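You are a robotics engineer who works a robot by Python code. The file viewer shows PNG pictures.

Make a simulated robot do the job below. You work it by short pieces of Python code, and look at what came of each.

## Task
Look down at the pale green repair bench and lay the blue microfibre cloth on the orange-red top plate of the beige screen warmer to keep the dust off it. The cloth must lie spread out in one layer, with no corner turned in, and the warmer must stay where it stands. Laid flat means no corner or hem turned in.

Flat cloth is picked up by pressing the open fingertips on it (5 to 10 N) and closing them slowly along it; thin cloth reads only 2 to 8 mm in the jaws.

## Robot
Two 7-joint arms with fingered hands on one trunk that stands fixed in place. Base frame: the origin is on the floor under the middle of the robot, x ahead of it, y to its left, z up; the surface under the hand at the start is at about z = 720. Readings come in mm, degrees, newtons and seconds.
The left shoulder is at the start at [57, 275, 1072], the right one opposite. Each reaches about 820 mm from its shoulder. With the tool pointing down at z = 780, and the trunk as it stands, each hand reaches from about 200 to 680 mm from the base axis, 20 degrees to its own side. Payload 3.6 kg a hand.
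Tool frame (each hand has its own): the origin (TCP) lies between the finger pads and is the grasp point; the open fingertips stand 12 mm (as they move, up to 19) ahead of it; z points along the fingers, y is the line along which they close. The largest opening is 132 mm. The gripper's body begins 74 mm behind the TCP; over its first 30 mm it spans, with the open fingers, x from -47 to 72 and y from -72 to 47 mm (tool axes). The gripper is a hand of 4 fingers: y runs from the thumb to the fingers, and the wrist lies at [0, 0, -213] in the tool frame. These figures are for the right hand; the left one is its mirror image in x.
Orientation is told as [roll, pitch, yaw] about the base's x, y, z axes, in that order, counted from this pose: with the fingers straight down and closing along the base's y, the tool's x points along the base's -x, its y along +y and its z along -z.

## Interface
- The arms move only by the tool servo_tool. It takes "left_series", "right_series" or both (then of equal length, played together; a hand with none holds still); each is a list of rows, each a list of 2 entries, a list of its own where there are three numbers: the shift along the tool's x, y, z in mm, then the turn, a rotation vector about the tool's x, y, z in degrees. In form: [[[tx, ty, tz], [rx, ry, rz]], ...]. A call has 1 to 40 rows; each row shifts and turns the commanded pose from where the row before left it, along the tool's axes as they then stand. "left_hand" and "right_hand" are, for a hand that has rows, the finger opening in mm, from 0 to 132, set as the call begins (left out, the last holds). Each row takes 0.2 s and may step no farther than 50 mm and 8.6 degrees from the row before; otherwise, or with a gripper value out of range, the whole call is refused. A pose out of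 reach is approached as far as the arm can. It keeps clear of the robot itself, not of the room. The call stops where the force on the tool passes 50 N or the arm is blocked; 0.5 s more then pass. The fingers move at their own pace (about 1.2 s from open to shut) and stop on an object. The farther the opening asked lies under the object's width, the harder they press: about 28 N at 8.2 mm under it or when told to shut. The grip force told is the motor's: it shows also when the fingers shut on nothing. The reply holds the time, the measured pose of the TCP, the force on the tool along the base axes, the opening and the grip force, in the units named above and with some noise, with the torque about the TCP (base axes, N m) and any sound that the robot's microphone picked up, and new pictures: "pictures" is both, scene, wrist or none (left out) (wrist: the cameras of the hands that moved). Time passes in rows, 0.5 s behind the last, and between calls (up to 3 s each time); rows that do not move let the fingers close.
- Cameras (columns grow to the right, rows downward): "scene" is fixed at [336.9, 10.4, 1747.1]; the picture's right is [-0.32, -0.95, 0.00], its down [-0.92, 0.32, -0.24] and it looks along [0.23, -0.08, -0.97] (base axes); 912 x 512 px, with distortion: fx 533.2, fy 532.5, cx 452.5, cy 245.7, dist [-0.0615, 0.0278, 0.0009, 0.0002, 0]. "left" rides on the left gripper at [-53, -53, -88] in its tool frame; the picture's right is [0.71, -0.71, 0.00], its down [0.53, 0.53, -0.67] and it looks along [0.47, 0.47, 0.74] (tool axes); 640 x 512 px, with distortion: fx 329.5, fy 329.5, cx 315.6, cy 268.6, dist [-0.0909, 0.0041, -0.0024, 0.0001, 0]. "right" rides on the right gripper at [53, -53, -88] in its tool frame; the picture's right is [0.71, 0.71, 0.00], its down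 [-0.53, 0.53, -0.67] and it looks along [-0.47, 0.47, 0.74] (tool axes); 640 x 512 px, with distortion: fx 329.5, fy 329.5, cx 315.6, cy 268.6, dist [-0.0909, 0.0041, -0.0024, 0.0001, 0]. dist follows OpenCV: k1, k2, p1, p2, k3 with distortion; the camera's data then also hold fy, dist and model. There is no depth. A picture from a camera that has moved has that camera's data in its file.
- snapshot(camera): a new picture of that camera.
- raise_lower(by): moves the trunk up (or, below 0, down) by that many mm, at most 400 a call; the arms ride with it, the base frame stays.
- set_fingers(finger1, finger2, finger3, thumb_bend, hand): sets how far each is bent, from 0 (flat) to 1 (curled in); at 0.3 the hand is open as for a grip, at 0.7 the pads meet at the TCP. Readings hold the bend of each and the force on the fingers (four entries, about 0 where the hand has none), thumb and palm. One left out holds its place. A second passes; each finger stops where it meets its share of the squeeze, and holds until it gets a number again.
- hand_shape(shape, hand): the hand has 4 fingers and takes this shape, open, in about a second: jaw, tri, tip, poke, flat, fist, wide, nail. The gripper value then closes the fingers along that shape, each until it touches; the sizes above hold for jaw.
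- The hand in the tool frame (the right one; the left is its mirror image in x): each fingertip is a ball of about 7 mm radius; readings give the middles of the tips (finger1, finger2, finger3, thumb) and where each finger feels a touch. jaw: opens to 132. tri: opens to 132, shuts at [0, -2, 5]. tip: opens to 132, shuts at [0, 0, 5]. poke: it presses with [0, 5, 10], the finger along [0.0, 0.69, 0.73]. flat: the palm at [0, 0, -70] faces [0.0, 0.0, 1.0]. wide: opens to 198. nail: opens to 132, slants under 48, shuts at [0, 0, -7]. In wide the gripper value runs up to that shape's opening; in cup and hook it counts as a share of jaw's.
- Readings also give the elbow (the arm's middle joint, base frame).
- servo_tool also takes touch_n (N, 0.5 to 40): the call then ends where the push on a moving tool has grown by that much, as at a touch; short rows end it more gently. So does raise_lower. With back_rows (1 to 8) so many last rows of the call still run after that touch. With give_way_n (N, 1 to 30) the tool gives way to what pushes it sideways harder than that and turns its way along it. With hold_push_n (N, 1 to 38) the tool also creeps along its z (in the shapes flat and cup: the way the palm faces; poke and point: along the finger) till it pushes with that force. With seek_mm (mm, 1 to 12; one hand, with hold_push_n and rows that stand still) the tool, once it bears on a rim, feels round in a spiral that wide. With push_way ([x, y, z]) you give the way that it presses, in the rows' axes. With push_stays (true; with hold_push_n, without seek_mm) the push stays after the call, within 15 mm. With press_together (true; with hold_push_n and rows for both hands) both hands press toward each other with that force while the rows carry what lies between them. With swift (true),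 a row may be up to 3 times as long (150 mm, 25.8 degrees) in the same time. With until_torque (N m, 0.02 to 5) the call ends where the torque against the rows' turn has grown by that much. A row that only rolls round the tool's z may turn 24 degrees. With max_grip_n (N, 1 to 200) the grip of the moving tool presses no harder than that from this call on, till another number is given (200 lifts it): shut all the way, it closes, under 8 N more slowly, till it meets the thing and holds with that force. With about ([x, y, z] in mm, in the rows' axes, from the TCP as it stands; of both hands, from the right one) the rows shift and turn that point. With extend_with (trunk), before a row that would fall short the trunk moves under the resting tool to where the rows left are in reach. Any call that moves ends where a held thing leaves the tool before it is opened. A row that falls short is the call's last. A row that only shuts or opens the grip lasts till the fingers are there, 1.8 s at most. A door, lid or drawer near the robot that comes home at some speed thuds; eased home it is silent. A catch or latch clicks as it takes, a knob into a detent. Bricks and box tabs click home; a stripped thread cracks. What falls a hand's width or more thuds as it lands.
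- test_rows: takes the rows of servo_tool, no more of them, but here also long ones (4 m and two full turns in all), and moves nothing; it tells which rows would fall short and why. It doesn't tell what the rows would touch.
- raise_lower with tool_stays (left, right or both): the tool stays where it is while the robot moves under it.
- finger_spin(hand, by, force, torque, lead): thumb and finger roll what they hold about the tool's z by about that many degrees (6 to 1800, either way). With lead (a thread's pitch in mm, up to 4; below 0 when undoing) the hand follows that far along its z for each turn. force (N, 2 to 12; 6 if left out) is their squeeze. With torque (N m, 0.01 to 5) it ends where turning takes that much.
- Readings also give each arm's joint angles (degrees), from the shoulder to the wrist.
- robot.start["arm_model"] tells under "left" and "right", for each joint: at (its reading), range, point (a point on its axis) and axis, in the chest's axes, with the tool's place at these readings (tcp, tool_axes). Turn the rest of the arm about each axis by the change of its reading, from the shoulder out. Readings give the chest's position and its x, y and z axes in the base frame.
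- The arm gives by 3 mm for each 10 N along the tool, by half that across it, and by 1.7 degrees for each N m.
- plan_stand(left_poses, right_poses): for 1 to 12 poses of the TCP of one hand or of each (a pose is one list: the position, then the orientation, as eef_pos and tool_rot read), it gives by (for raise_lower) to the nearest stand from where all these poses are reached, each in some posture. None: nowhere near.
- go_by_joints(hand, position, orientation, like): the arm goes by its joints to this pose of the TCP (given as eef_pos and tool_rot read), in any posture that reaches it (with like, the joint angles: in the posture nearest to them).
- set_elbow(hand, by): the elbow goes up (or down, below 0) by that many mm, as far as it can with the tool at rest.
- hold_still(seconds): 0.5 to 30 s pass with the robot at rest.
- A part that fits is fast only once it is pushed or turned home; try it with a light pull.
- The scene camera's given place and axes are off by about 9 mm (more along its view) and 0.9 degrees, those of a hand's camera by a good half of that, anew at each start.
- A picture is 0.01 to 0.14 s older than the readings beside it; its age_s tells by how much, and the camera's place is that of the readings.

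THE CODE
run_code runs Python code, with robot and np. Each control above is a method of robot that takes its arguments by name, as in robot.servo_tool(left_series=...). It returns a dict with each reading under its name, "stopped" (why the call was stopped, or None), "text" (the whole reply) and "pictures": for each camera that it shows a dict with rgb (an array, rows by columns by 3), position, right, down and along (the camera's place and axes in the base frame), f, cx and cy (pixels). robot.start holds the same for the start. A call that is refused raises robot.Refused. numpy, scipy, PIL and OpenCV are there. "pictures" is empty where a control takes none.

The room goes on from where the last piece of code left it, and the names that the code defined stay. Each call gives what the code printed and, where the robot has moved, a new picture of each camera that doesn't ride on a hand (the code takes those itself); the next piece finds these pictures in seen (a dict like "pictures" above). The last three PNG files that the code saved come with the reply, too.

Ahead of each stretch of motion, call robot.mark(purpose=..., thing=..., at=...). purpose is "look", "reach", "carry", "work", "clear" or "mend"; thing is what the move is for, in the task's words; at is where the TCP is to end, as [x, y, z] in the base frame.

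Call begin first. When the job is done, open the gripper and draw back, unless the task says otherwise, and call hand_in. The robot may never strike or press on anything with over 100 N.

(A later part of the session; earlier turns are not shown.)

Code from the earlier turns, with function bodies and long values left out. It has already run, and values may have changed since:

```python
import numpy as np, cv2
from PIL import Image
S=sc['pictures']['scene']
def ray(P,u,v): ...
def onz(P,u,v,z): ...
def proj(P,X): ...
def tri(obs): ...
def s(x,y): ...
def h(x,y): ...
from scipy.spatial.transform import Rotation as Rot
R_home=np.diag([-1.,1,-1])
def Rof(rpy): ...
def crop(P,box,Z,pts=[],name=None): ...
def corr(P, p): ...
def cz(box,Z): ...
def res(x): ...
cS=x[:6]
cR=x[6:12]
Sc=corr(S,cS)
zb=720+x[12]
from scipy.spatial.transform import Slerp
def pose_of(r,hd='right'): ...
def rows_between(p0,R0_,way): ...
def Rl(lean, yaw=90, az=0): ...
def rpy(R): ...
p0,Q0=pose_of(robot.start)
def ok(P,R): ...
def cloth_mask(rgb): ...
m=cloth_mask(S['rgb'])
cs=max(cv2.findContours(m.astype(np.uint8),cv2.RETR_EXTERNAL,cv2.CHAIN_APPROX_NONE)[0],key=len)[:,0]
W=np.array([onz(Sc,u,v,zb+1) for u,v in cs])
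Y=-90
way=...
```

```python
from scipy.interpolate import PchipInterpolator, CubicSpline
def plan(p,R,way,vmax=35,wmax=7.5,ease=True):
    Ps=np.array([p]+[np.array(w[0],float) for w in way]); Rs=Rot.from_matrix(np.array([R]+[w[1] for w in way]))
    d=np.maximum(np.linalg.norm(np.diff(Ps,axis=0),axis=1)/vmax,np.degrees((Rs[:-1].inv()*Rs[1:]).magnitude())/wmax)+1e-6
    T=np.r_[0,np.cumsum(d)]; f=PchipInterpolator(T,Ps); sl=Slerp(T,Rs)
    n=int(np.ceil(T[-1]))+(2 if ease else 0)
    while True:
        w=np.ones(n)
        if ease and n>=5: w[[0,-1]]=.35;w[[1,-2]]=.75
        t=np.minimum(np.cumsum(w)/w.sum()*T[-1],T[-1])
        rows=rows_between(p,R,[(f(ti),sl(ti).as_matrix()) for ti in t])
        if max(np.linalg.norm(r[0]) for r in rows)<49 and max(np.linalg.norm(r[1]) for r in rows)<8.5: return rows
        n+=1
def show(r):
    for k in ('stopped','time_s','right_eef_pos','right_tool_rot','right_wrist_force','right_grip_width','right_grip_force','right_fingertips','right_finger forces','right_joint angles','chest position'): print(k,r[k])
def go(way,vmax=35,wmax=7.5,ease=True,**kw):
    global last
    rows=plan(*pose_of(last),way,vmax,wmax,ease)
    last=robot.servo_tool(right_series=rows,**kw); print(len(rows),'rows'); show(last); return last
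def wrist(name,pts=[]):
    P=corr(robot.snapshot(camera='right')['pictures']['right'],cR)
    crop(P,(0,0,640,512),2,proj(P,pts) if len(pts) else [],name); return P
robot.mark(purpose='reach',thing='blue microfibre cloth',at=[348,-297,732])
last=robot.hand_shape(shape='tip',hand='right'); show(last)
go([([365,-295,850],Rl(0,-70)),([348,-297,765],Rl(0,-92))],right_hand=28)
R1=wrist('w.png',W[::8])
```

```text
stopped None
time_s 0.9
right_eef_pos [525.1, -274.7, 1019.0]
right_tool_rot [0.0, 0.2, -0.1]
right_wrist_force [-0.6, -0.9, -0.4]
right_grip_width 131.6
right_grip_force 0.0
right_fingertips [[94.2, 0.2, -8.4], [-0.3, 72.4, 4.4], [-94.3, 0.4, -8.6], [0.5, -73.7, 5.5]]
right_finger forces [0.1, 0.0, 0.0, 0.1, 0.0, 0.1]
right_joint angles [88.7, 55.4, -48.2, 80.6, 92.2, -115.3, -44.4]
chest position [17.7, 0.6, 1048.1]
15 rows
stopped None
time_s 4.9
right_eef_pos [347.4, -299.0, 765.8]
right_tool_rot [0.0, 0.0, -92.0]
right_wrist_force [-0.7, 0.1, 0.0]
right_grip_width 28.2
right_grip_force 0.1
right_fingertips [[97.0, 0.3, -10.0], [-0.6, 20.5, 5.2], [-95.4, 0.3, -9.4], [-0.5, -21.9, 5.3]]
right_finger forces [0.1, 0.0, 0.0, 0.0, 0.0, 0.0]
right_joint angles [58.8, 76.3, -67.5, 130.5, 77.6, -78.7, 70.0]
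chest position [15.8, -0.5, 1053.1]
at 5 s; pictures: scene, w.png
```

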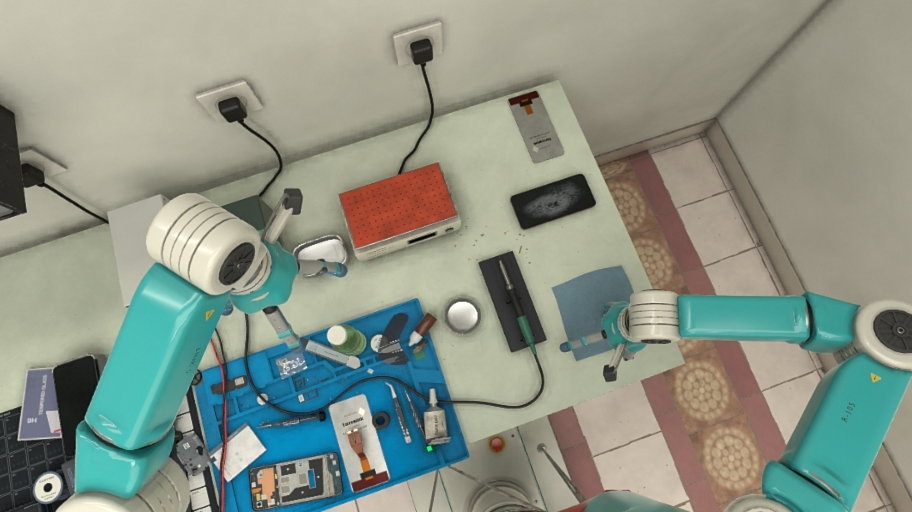

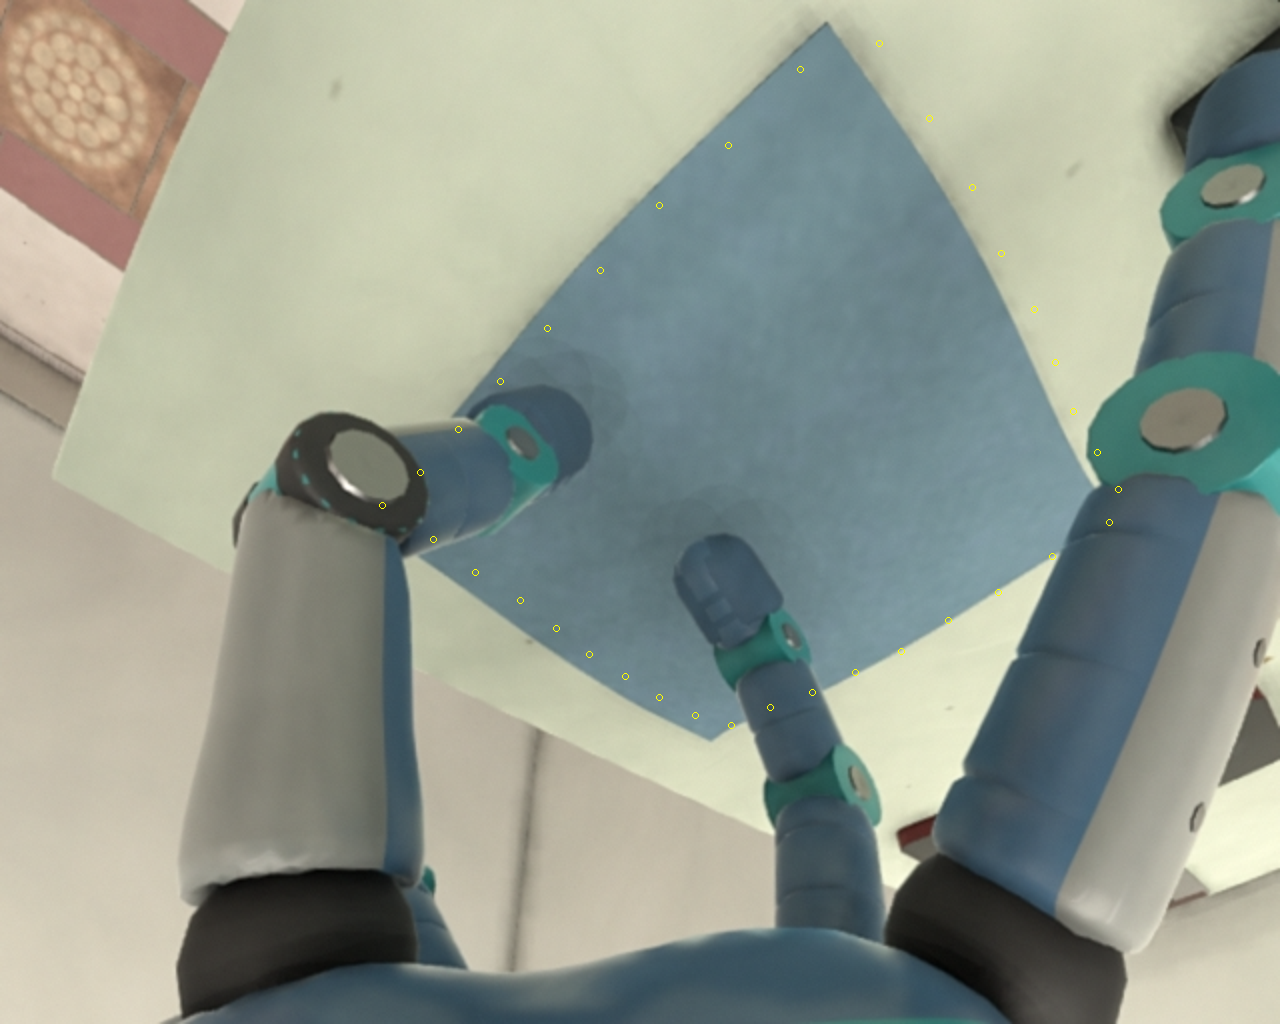

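```python
R1raw=robot.snapshot(camera='right')['pictures']['right']
for n,p in dict(FL=(828,21),FR=(711,741),e1=(650,190),e2=(560,290),e3=(460,410),bench=(53,475)).items(): print(n,onz(R1,*h(*p),720).round(1))
print('tips',proj(R1,pose_of(last)[0]+np.array(last['right_fingertips'])@pose_of(last)[1].T)*2)
for n,X in dict(NL=(322.5,-223.6,719),FL=(468.4,-231.5,719),FR=(464.3,-378.3,719),NR=(318.9,-369,719)).items(): print(n,proj(R1,X)*2)
print(R1['position'],R1['right'],R1['down'],R1['along'])
S1=seen['scene']
t1=pose_of(last)[0]+np.array(last['right_fingertips'])@pose_of(last)[1].T
crop(S1,(540,260,700,400),7,proj(Sc,t1),'a.png')
```

```text
FL [ 321.5 -227.9  720. ]
FR [ 465.6 -384.8  720. ]
e1 [ 319.1 -266.6  720. ]
e2 [ 319.1 -292.2  720. ]
e3 [ 319.9 -328.9  720. ]
bench [ 249.2 -418.5  720. ]
tips [[1299.05098904  115.22639393]
 [ 714.66239302  575.17066321]
 [ 351.71823592  776.10899422]
 [ 544.00612324  442.29723357]]
NL [[850.68523294   3.99356805]]
FL [[1133.25513093  510.50537308]]
FR [[721.27751236 730.03582029]]
NR [[371.71170202 505.16761949]]
[ 295.20018161 -246.08114009  848.7832873 ] [0.72996136 0.68346922 0.00090512] [ 0.50719317 -0.5426001   0.66957366] [ 0.45821799 -0.48826727 -0.74262369]
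at 5 s; pictures: a.png
```

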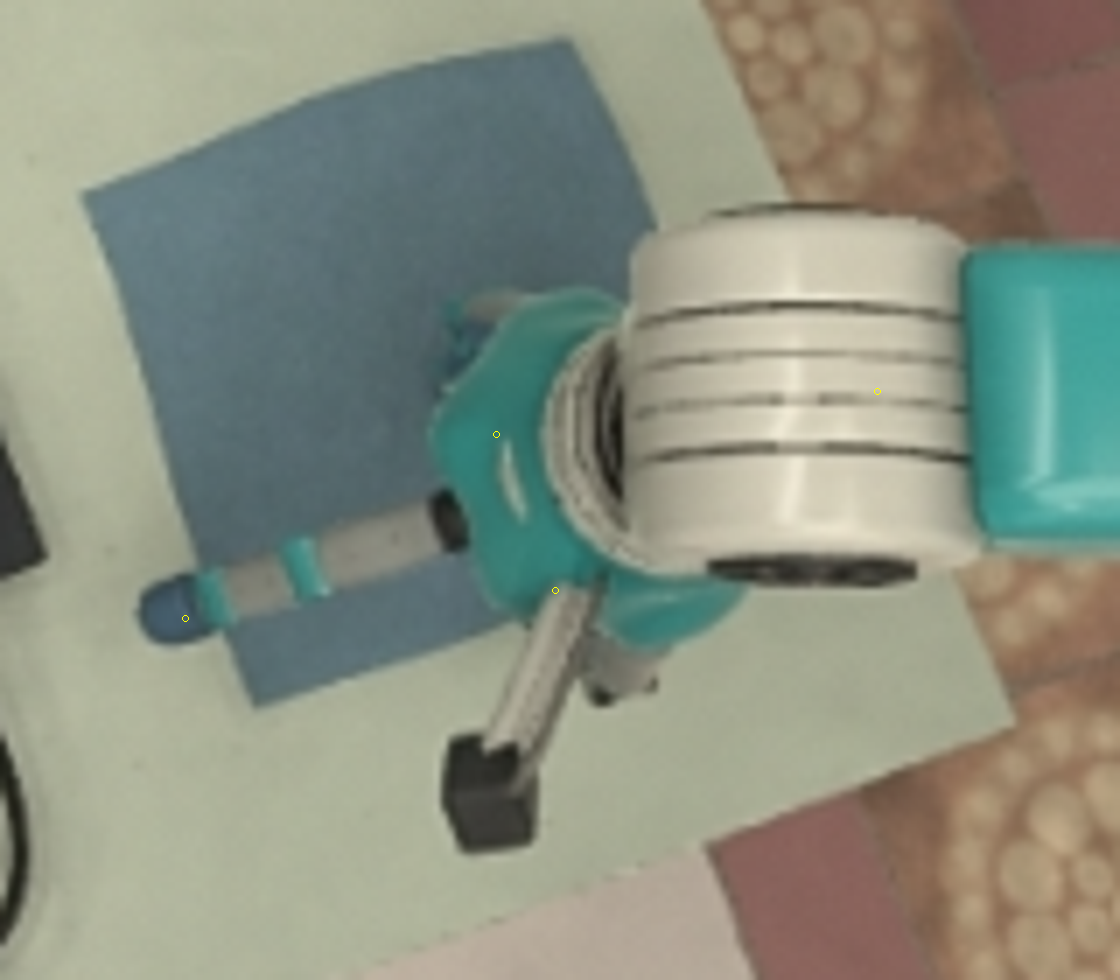

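```python
go([([346.5,-300,745],Rl(0,-92)),([346.5,-300,727],Rl(0,-92))],vmax=5,ease=False,touch_n=3)
R2=wrist('w.png')
```

```text
8 rows
stopped stopped in row 8 (right hand): the force on the tool changed by as much as was asked; the commanded pose now lies on the row's line, as far along as the tool got
time_s 7.1
right_eef_pos [346.9, -299.5, 733.2]
right_tool_rot [0.0, 0.0, -92.0]
right_wrist_force [-0.2, 0.0, 3.1]
right_grip_width 27.8
right_grip_force 0.1
right_fingertips [[97.0, 0.3, -10.0], [-0.6, 20.5, 5.2], [-95.4, 0.3, -9.4], [0.1, -19.8, 4.3]]
right_finger forces [0.0, 0.0, 0.1, 0.0, 0.0, 0.0]
right_joint angles [55.4, 74.1, -69.5, 128.4, 72.6, -76.4, 69.8]
chest position [15.6, -0.5, 1053.1]
at 7 s; pictures: scene, w.png
```

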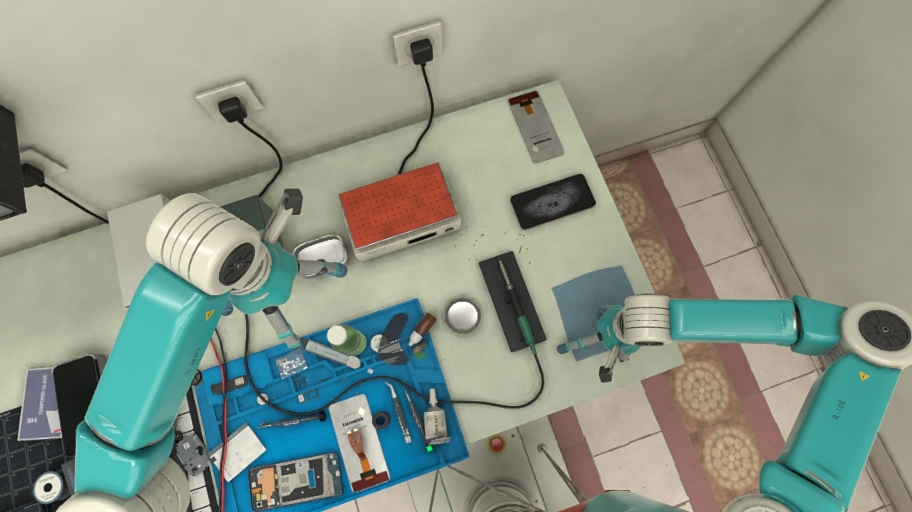

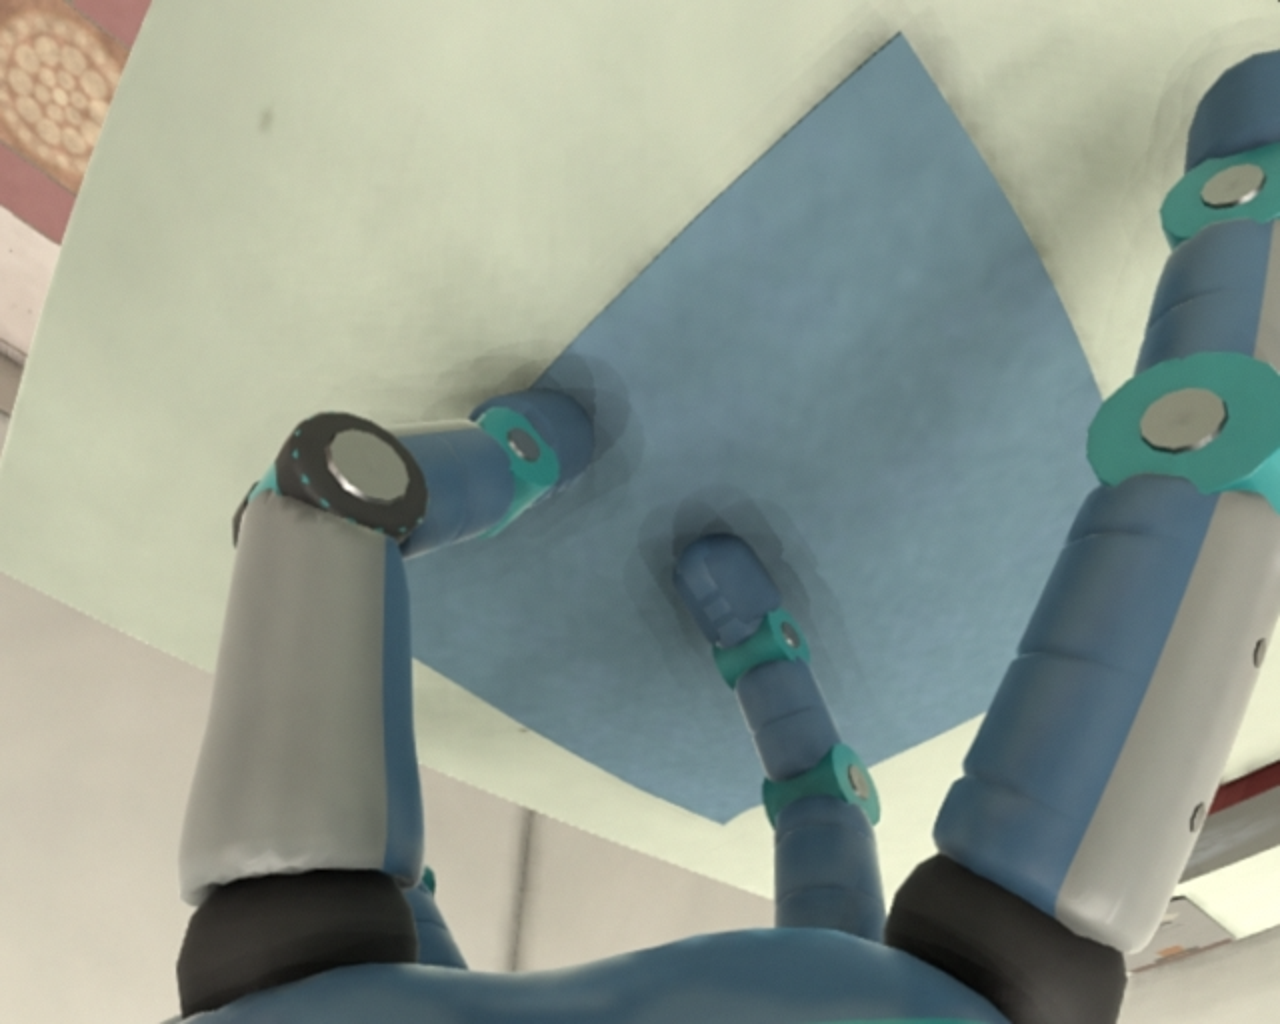

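```python
Z0=[[0,0,0],[0,0,0]]
last=robot.servo_tool(right_series=[Z0]*3,hold_push_n=6.5); show(last)
last=robot.servo_tool(right_series=[Z0]*8,right_hand=0,max_grip_n=7.5,hold_push_n=6); show(last)
R3=wrist('w.png')
```

```text
stopped None
time_s 7.8
right_eef_pos [347.1, -299.5, 733.4]
right_tool_rot [-0.1, 0.0, -92.0]
right_wrist_force [-1.1, -0.5, 5.6]
right_grip_width 27.3
right_grip_force 0.1
right_fingertips [[97.0, 0.3, -10.0], [-0.6, 20.5, 5.2], [-95.4, 0.3, -9.4], [0.1, -19.8, 4.3]]
right_finger forces [0.0, 0.0, 0.0, 0.0, 0.0, 0.0]
right_joint angles [55.4, 74.1, -69.5, 128.3, 72.8, -76.5, 69.7]
chest position [15.4, -0.4, 1053.1]
stopped None
time_s 9.9
right_eef_pos [346.7, -298.9, 735.4]
right_tool_rot [0.1, 0.0, -92.0]
right_wrist_force [-0.5, 1.0, 4.7]
right_grip_width 0.2
right_grip_force 7.9
right_fingertips [[88.4, 0.8, -4.1], [0.6, 7.3, 5.8], [-88.4, -0.1, -3.1], [-0.8, -5.7, 6.1]]
right_finger forces [0.0, 0.1, 0.1, 0.0, 0.0, 0.0]
right_joint angles [55.5, 74.3, -69.3, 128.4, 72.8, -76.4, 69.7]
chest position [15.6, -0.3, 1053.0]
at 10 s; pictures: scene, w.png
```

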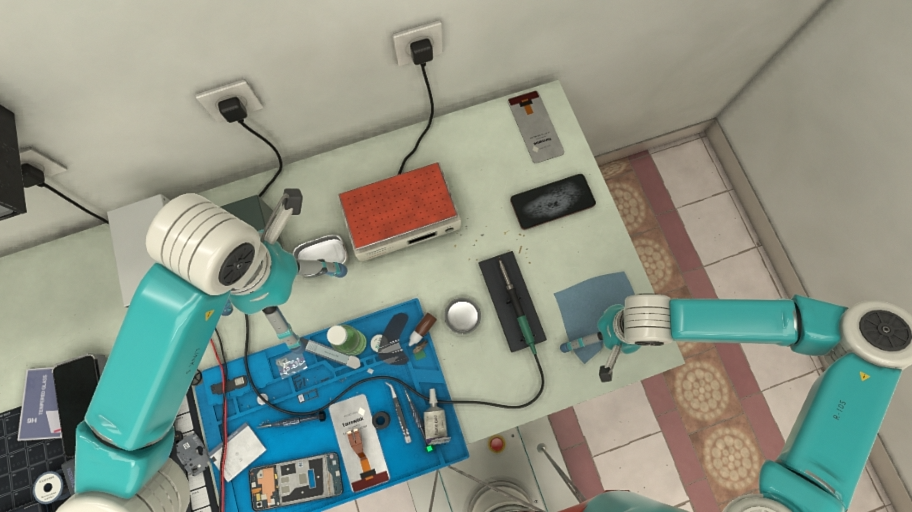

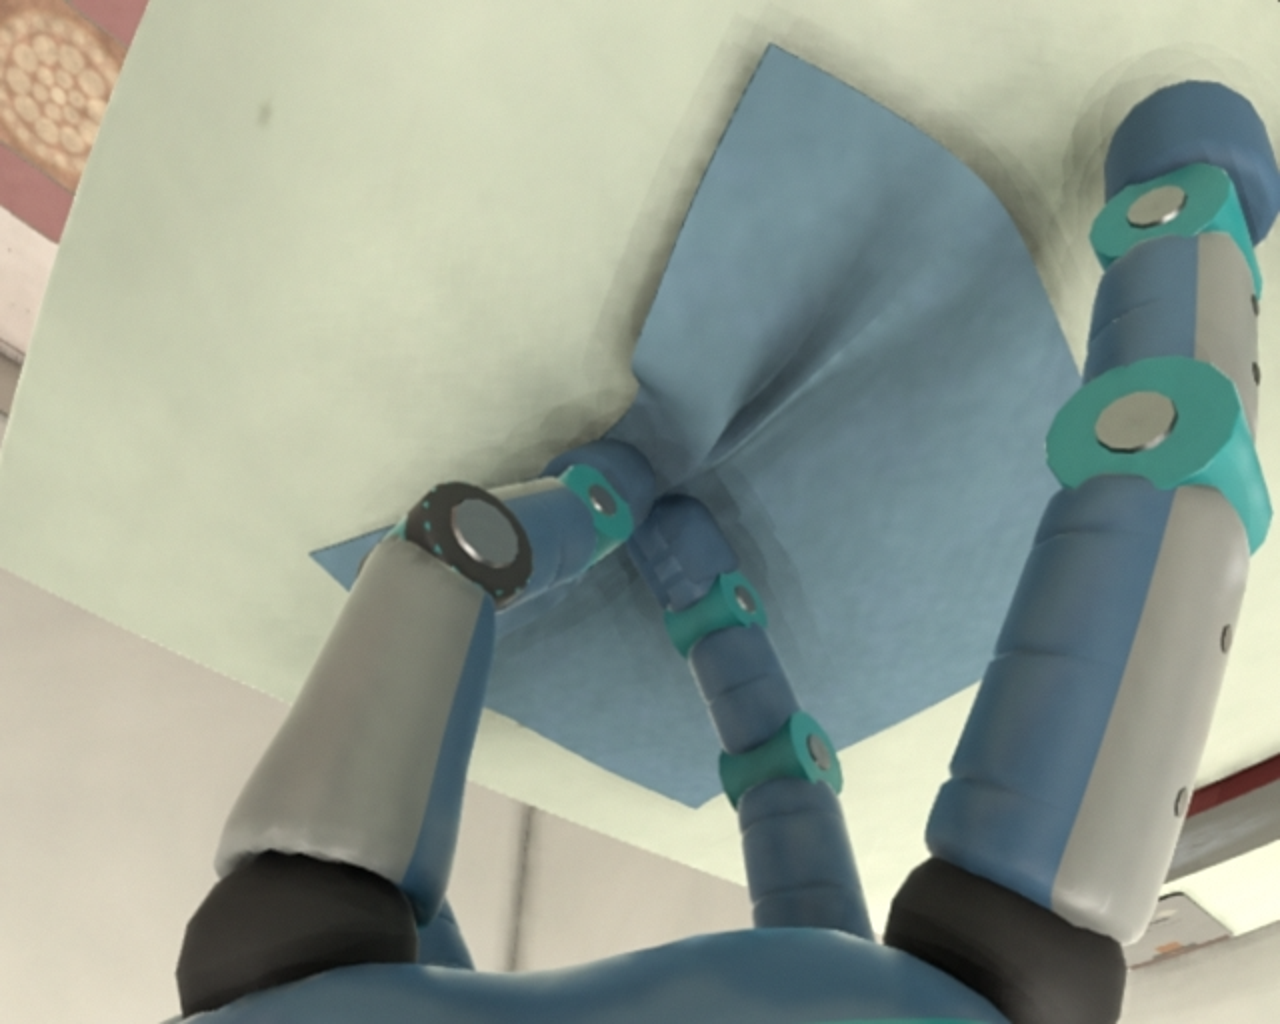

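```python
ims=[robot.snapshot(camera='right')['pictures']['right']['rgb'].astype(float) for _ in range(4)]
A=np.mean(ims,0)
c=A[160:330,240:410]; c=np.clip((c-20)*1.9,0,255).astype(np.uint8)
Image.fromarray(c).resize((1020,1020),Image.BICUBIC).save('a.png')
crop(seen['scene'],(540,260,700,400),7,[],'b.png')
```

```text
at 10 s; pictures: a.png, b.png
```

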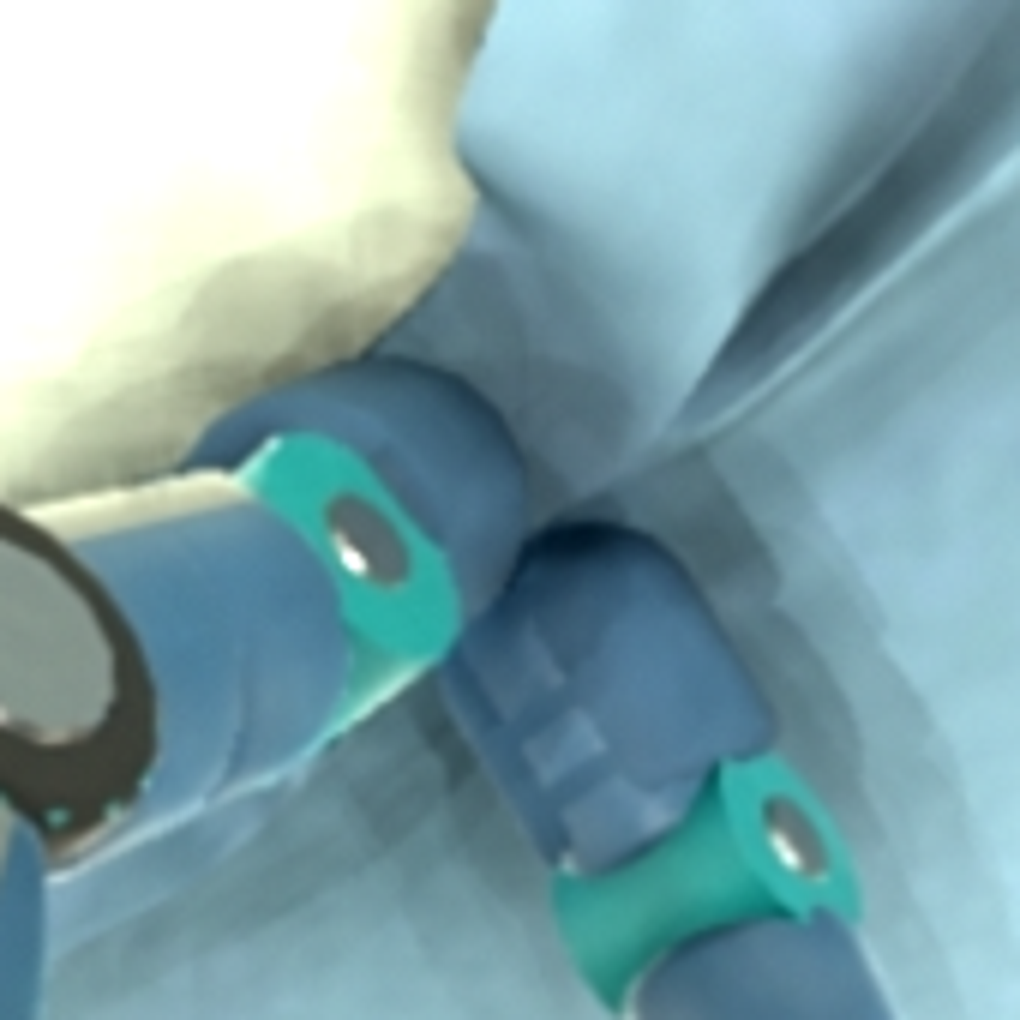

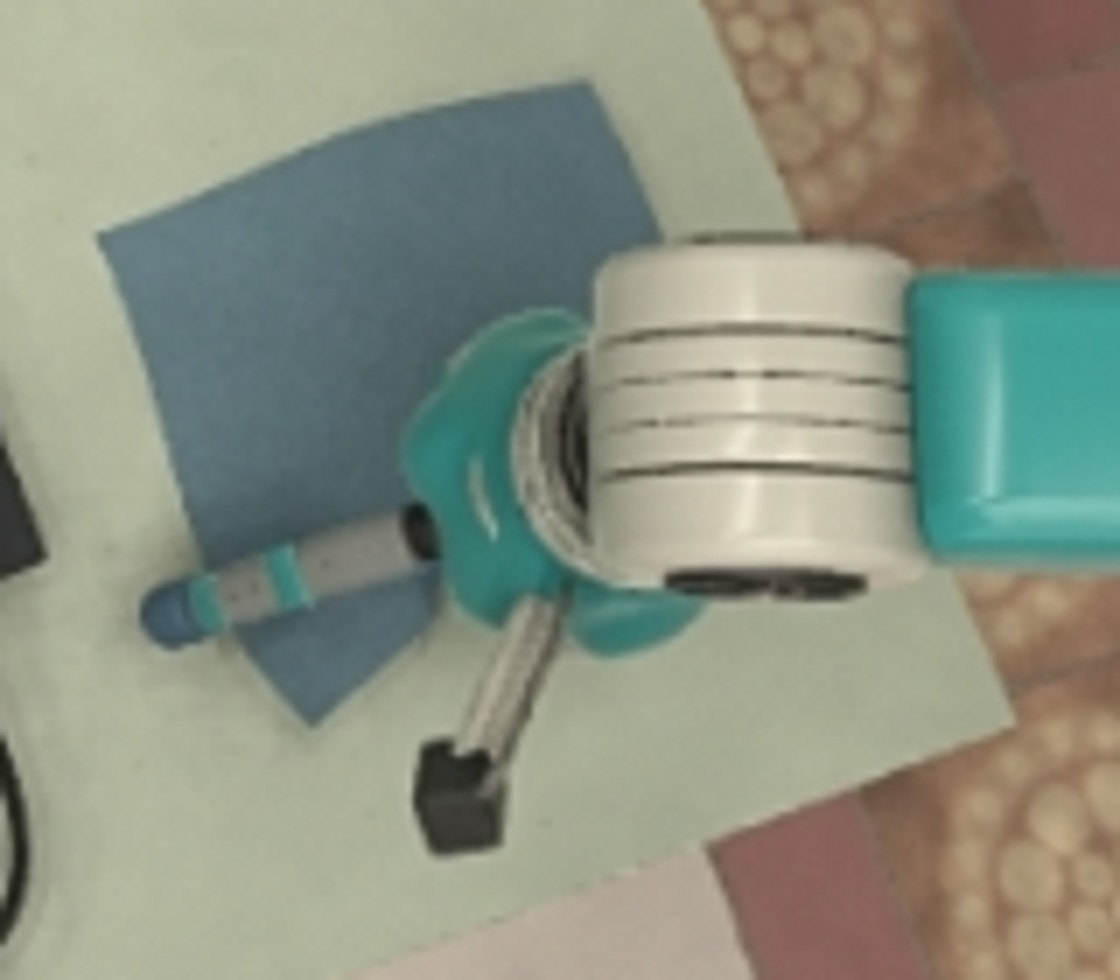

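```python
robot.mark(purpose='carry',thing='blue microfibre cloth',at=[645,0,808])
go([([350,-299,775],Rl(0,-92))],vmax=8)
R4=wrist('w.png')
crop(robot.snapshot(camera='scene')['pictures']['scene'],(540,240,700,380),7,[],'b.png')
```

```text
7 rows
stopped None
time_s 11.7
right_eef_pos [350.1, -299.2, 771.7]
right_tool_rot [0.0, 0.0, -92.0]
right_wrist_force [0.3, 0.6, 0.1]
right_grip_width 0.2
right_grip_force 7.2
right_fingertips [[74.7, 0.5, 4.4], [0.6, 7.3, 5.8], [-75.1, 0.0, 4.7], [0.6, -4.8, 5.9]]
right_finger forces [0.1, 0.1, 0.0, 0.0, 0.0, 0.1]
right_joint angles [58.9, 76.8, -66.3, 130.4, 78.7, -79.5, 69.3]
chest position [15.8, -0.5, 1053.1]
at 13 s; pictures: scene, w.png, b.png
```

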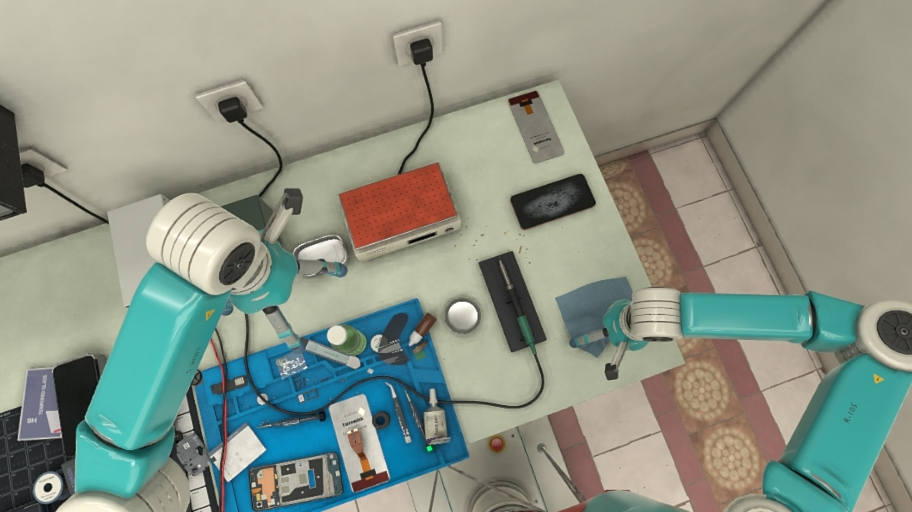

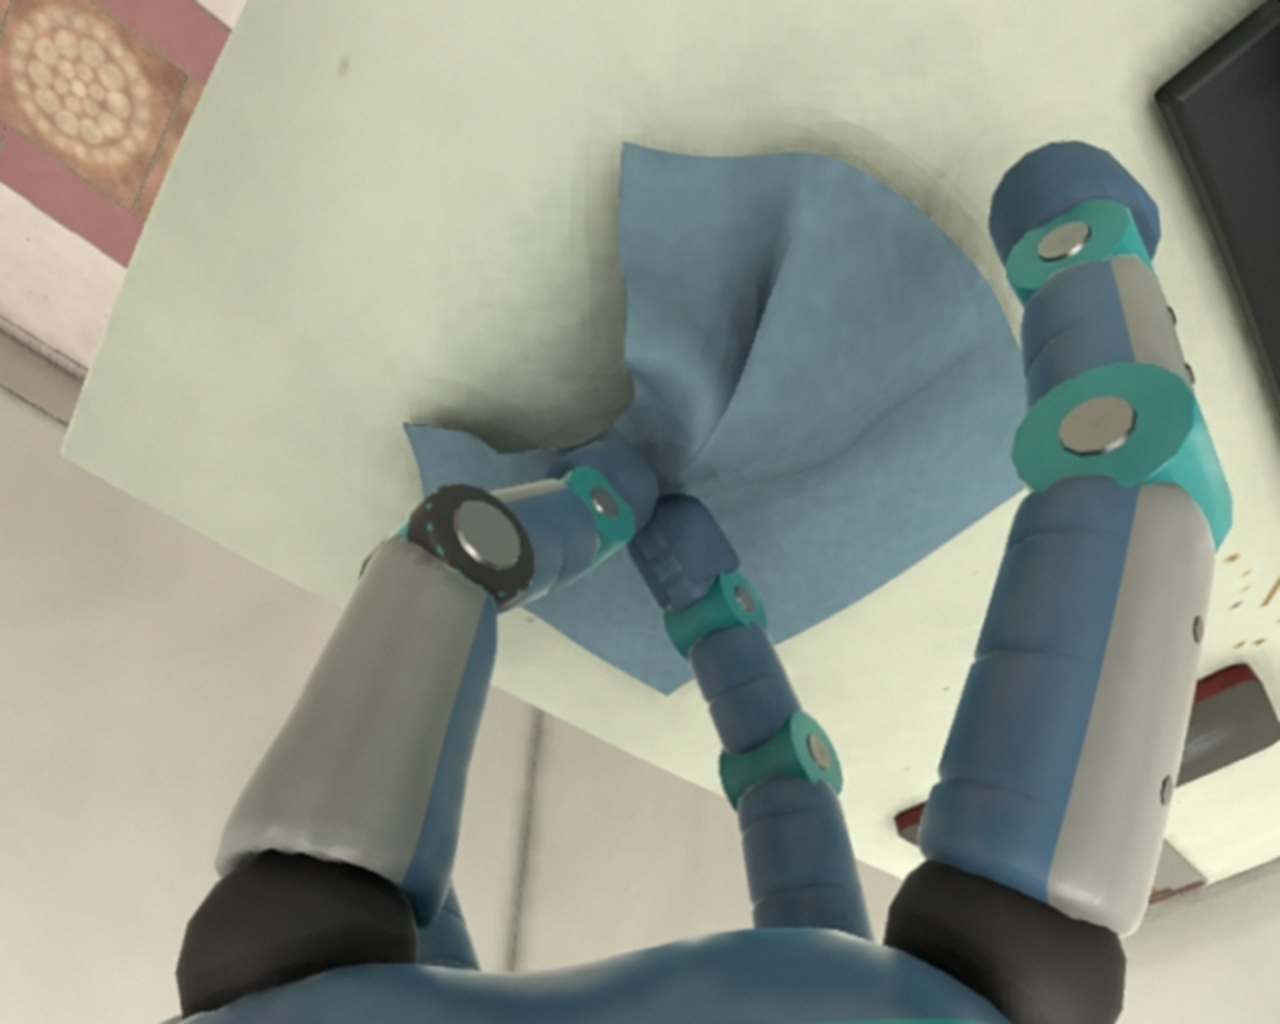

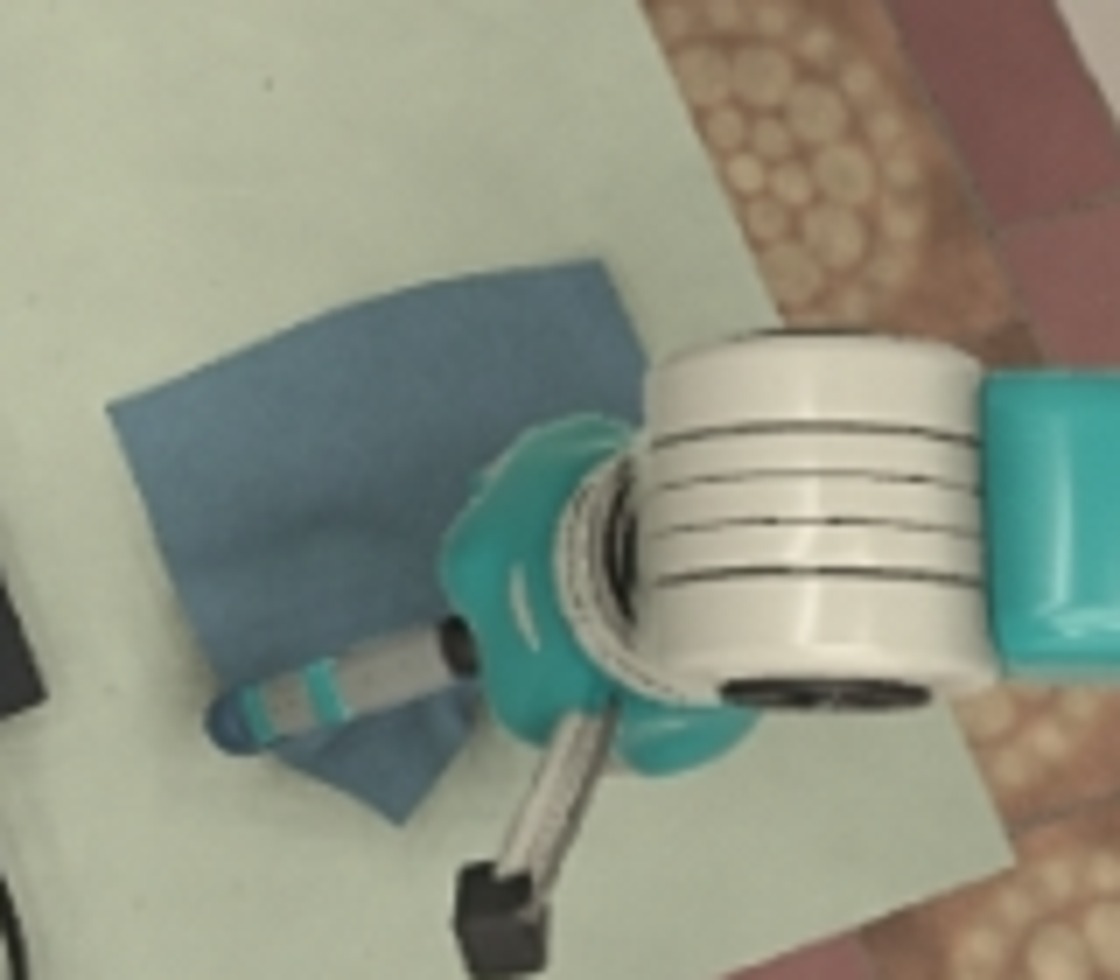

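```python
go([([375,-299,840],Rl(3,-92)),([440,-275,925],Rl(15,-91))],vmax=18,wmax=4)
R5=wrist('w.png')
S5=robot.snapshot(camera='scene')['pictures']['scene']
crop(S5,(520,200,700,360),6,[],'b.png')
```

```text
13 rows
stopped None
time_s 19.2
right_eef_pos [439.9, -273.8, 923.9]
right_tool_rot [15.0, 0.1, -91.1]
right_wrist_force [0.1, -0.2, -0.3]
right_grip_width 0.2
right_grip_force 7.5
right_fingertips [[74.7, 0.5, 4.4], [0.2, 6.0, 6.5], [-75.1, 0.0, 4.7], [0.6, -4.8, 5.9]]
right_finger forces [0.0, 0.1, 0.1, 0.0, 0.0, 0.0]
right_joint angles [76.4, 74.9, -55.5, 123.9, 86.2, -89.8, 67.3]
chest position [15.9, -0.5, 1053.1]
at 20 s; pictures: scene, w.png, b.png
```

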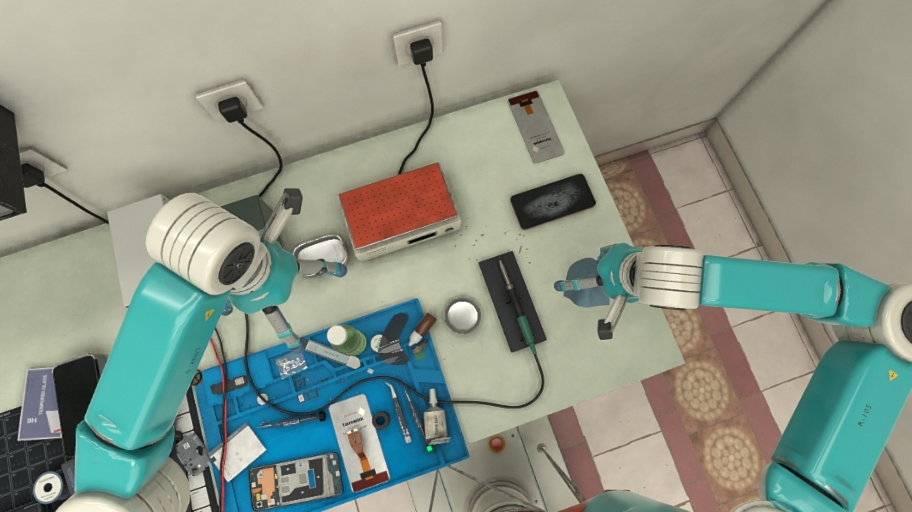

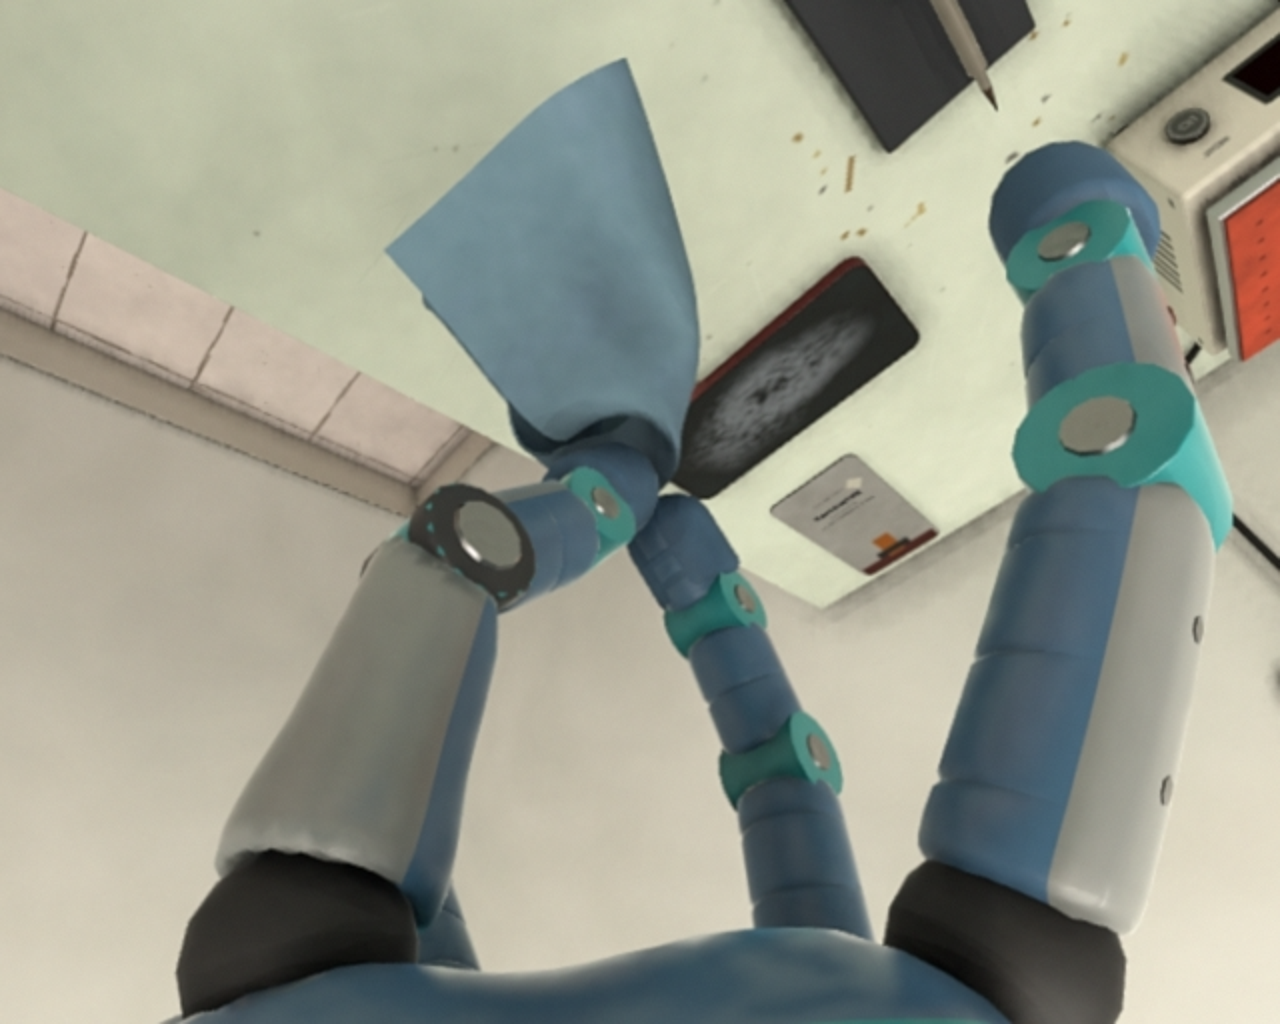

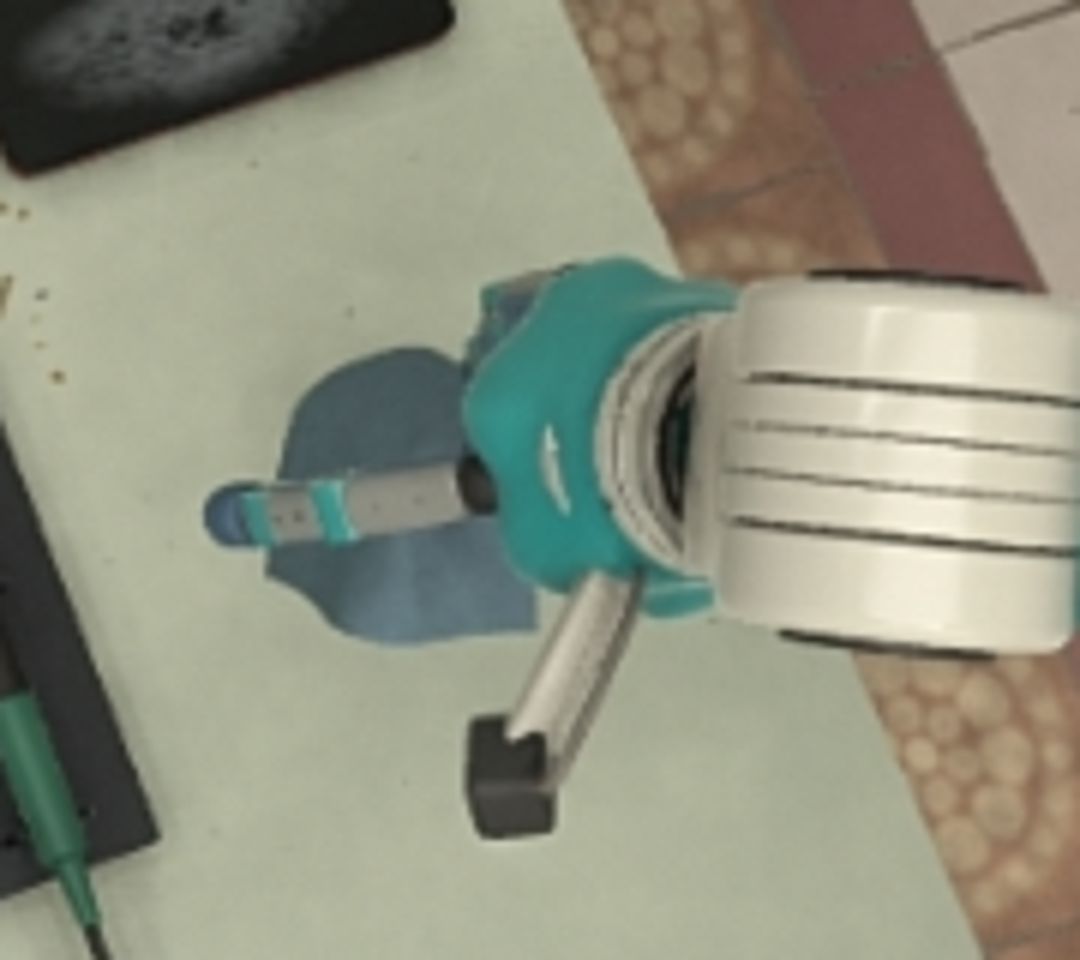

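```python
S5c=corr(S5,cS); q=cz((520,200),6)
print('near-left corner',tri([(S5c,*q(537,629)),(R5,*h(387,250))]))
print('far-left corner',tri([(S5c,*q(265,575)),(R5,*h(626,58))]))
print('tcp',last['right_eef_pos'])
A=np.mean([robot.snapshot(camera='right')['pictures']['right']['rgb'].astype(float) for _ in range(4)],0)
c=np.clip((A[10:290,160:400]-20)*1.5,0,255).astype(np.uint8)
Image.fromarray(c).resize((960,1120),Image.BICUBIC).save('a.png')
L=robot.snapshot(camera='left')['pictures']['left']
print(proj(L,[440,-274,860]))
```

```text
near-left corner (array([ 389.1, -268.3,  897.2]), [2.9, 2.9])
far-left corner (array([ 442.4, -239.4,  754.9]), [0.3, 0.3])
tcp [439.9, -273.8, 923.9]
[[ 999.31678891 -369.56039123]]
at 24 s; pictures: a.png
```

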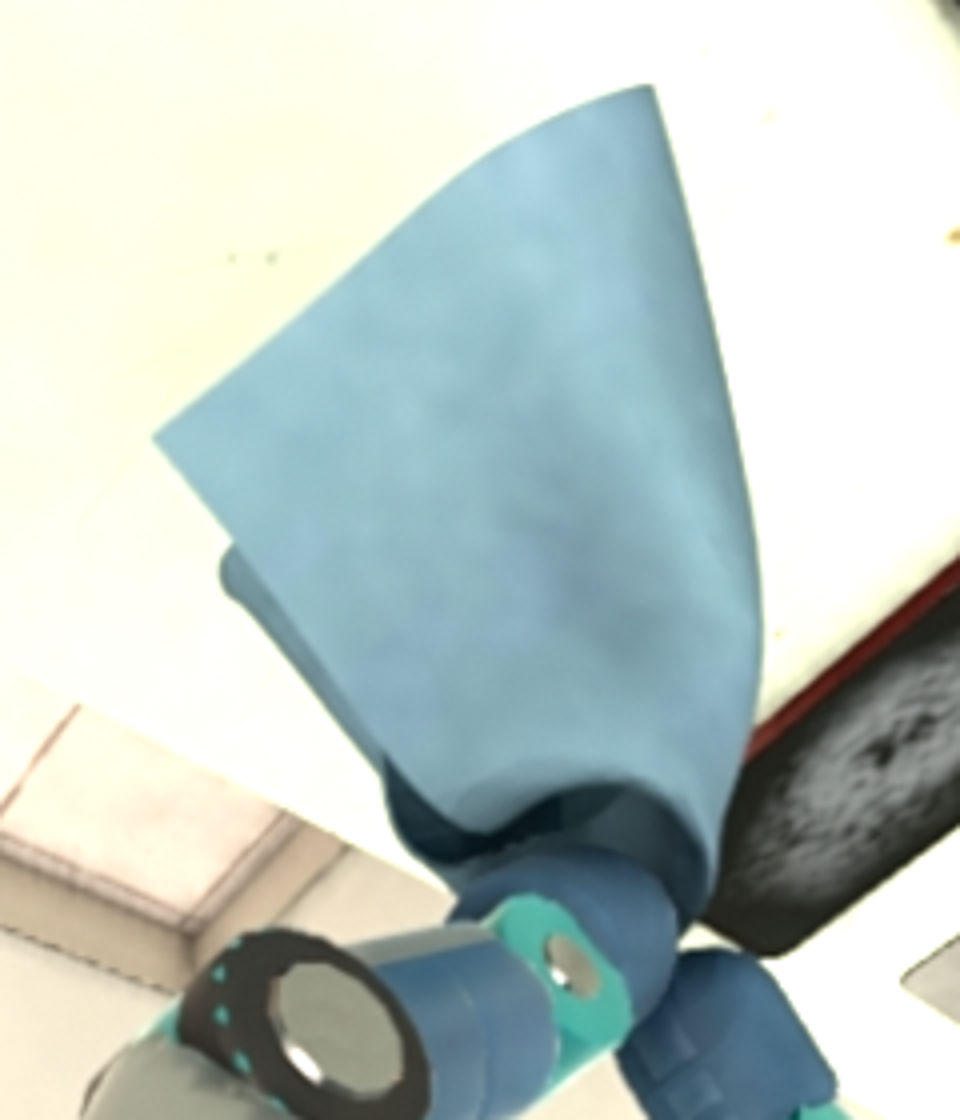

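```python
import time,shutil,os,importlib.util
print(os.cpu_count())
print([(c,shutil.which(c)) for c in('gcc','cc','clang','g++')],[(m,importlib.util.find_spec(m) is not None) for m in('numba','matplotlib')])
pin=pose_of(last)[0]+pose_of(last)[1]@np.array([0,0,8.])
for n,uv,ds in(('near-left',(387,250),(70,75,80)),('far-left',(626,58),(135,142,149))):
    o,d=ray(R5,*h(*uv))
    for D in ds:
        bq=(o-pin)@d; t=-bq+np.sqrt(bq*bq-((o-pin)@(o-pin)-D*D)); X=o+t*d
        print(n,D,(X-pin).round(0),((proj(S5c,X)[0]+.5-np.array([520,200]))*6).round(0))
```

```text
2
[('gcc', None), ('cc', None), ('clang', None), ('g++', None)] [('numba', False), ('matplotlib', False)]
near-left 70 [-48. -12. -50.] [568. 613.]
near-left 75 [-46. -16. -57.] [570. 607.]
near-left 80 [-45. -19. -63.] [572. 602.]
far-left 135 [ -10.   37. -130.] [293. 590.]
far-left 142 [  -7.   36. -137.] [286. 586.]
far-left 149 [  -5.   35. -145.] [280. 582.]
at 24 s; pictures: none, as the robot has not moved
```

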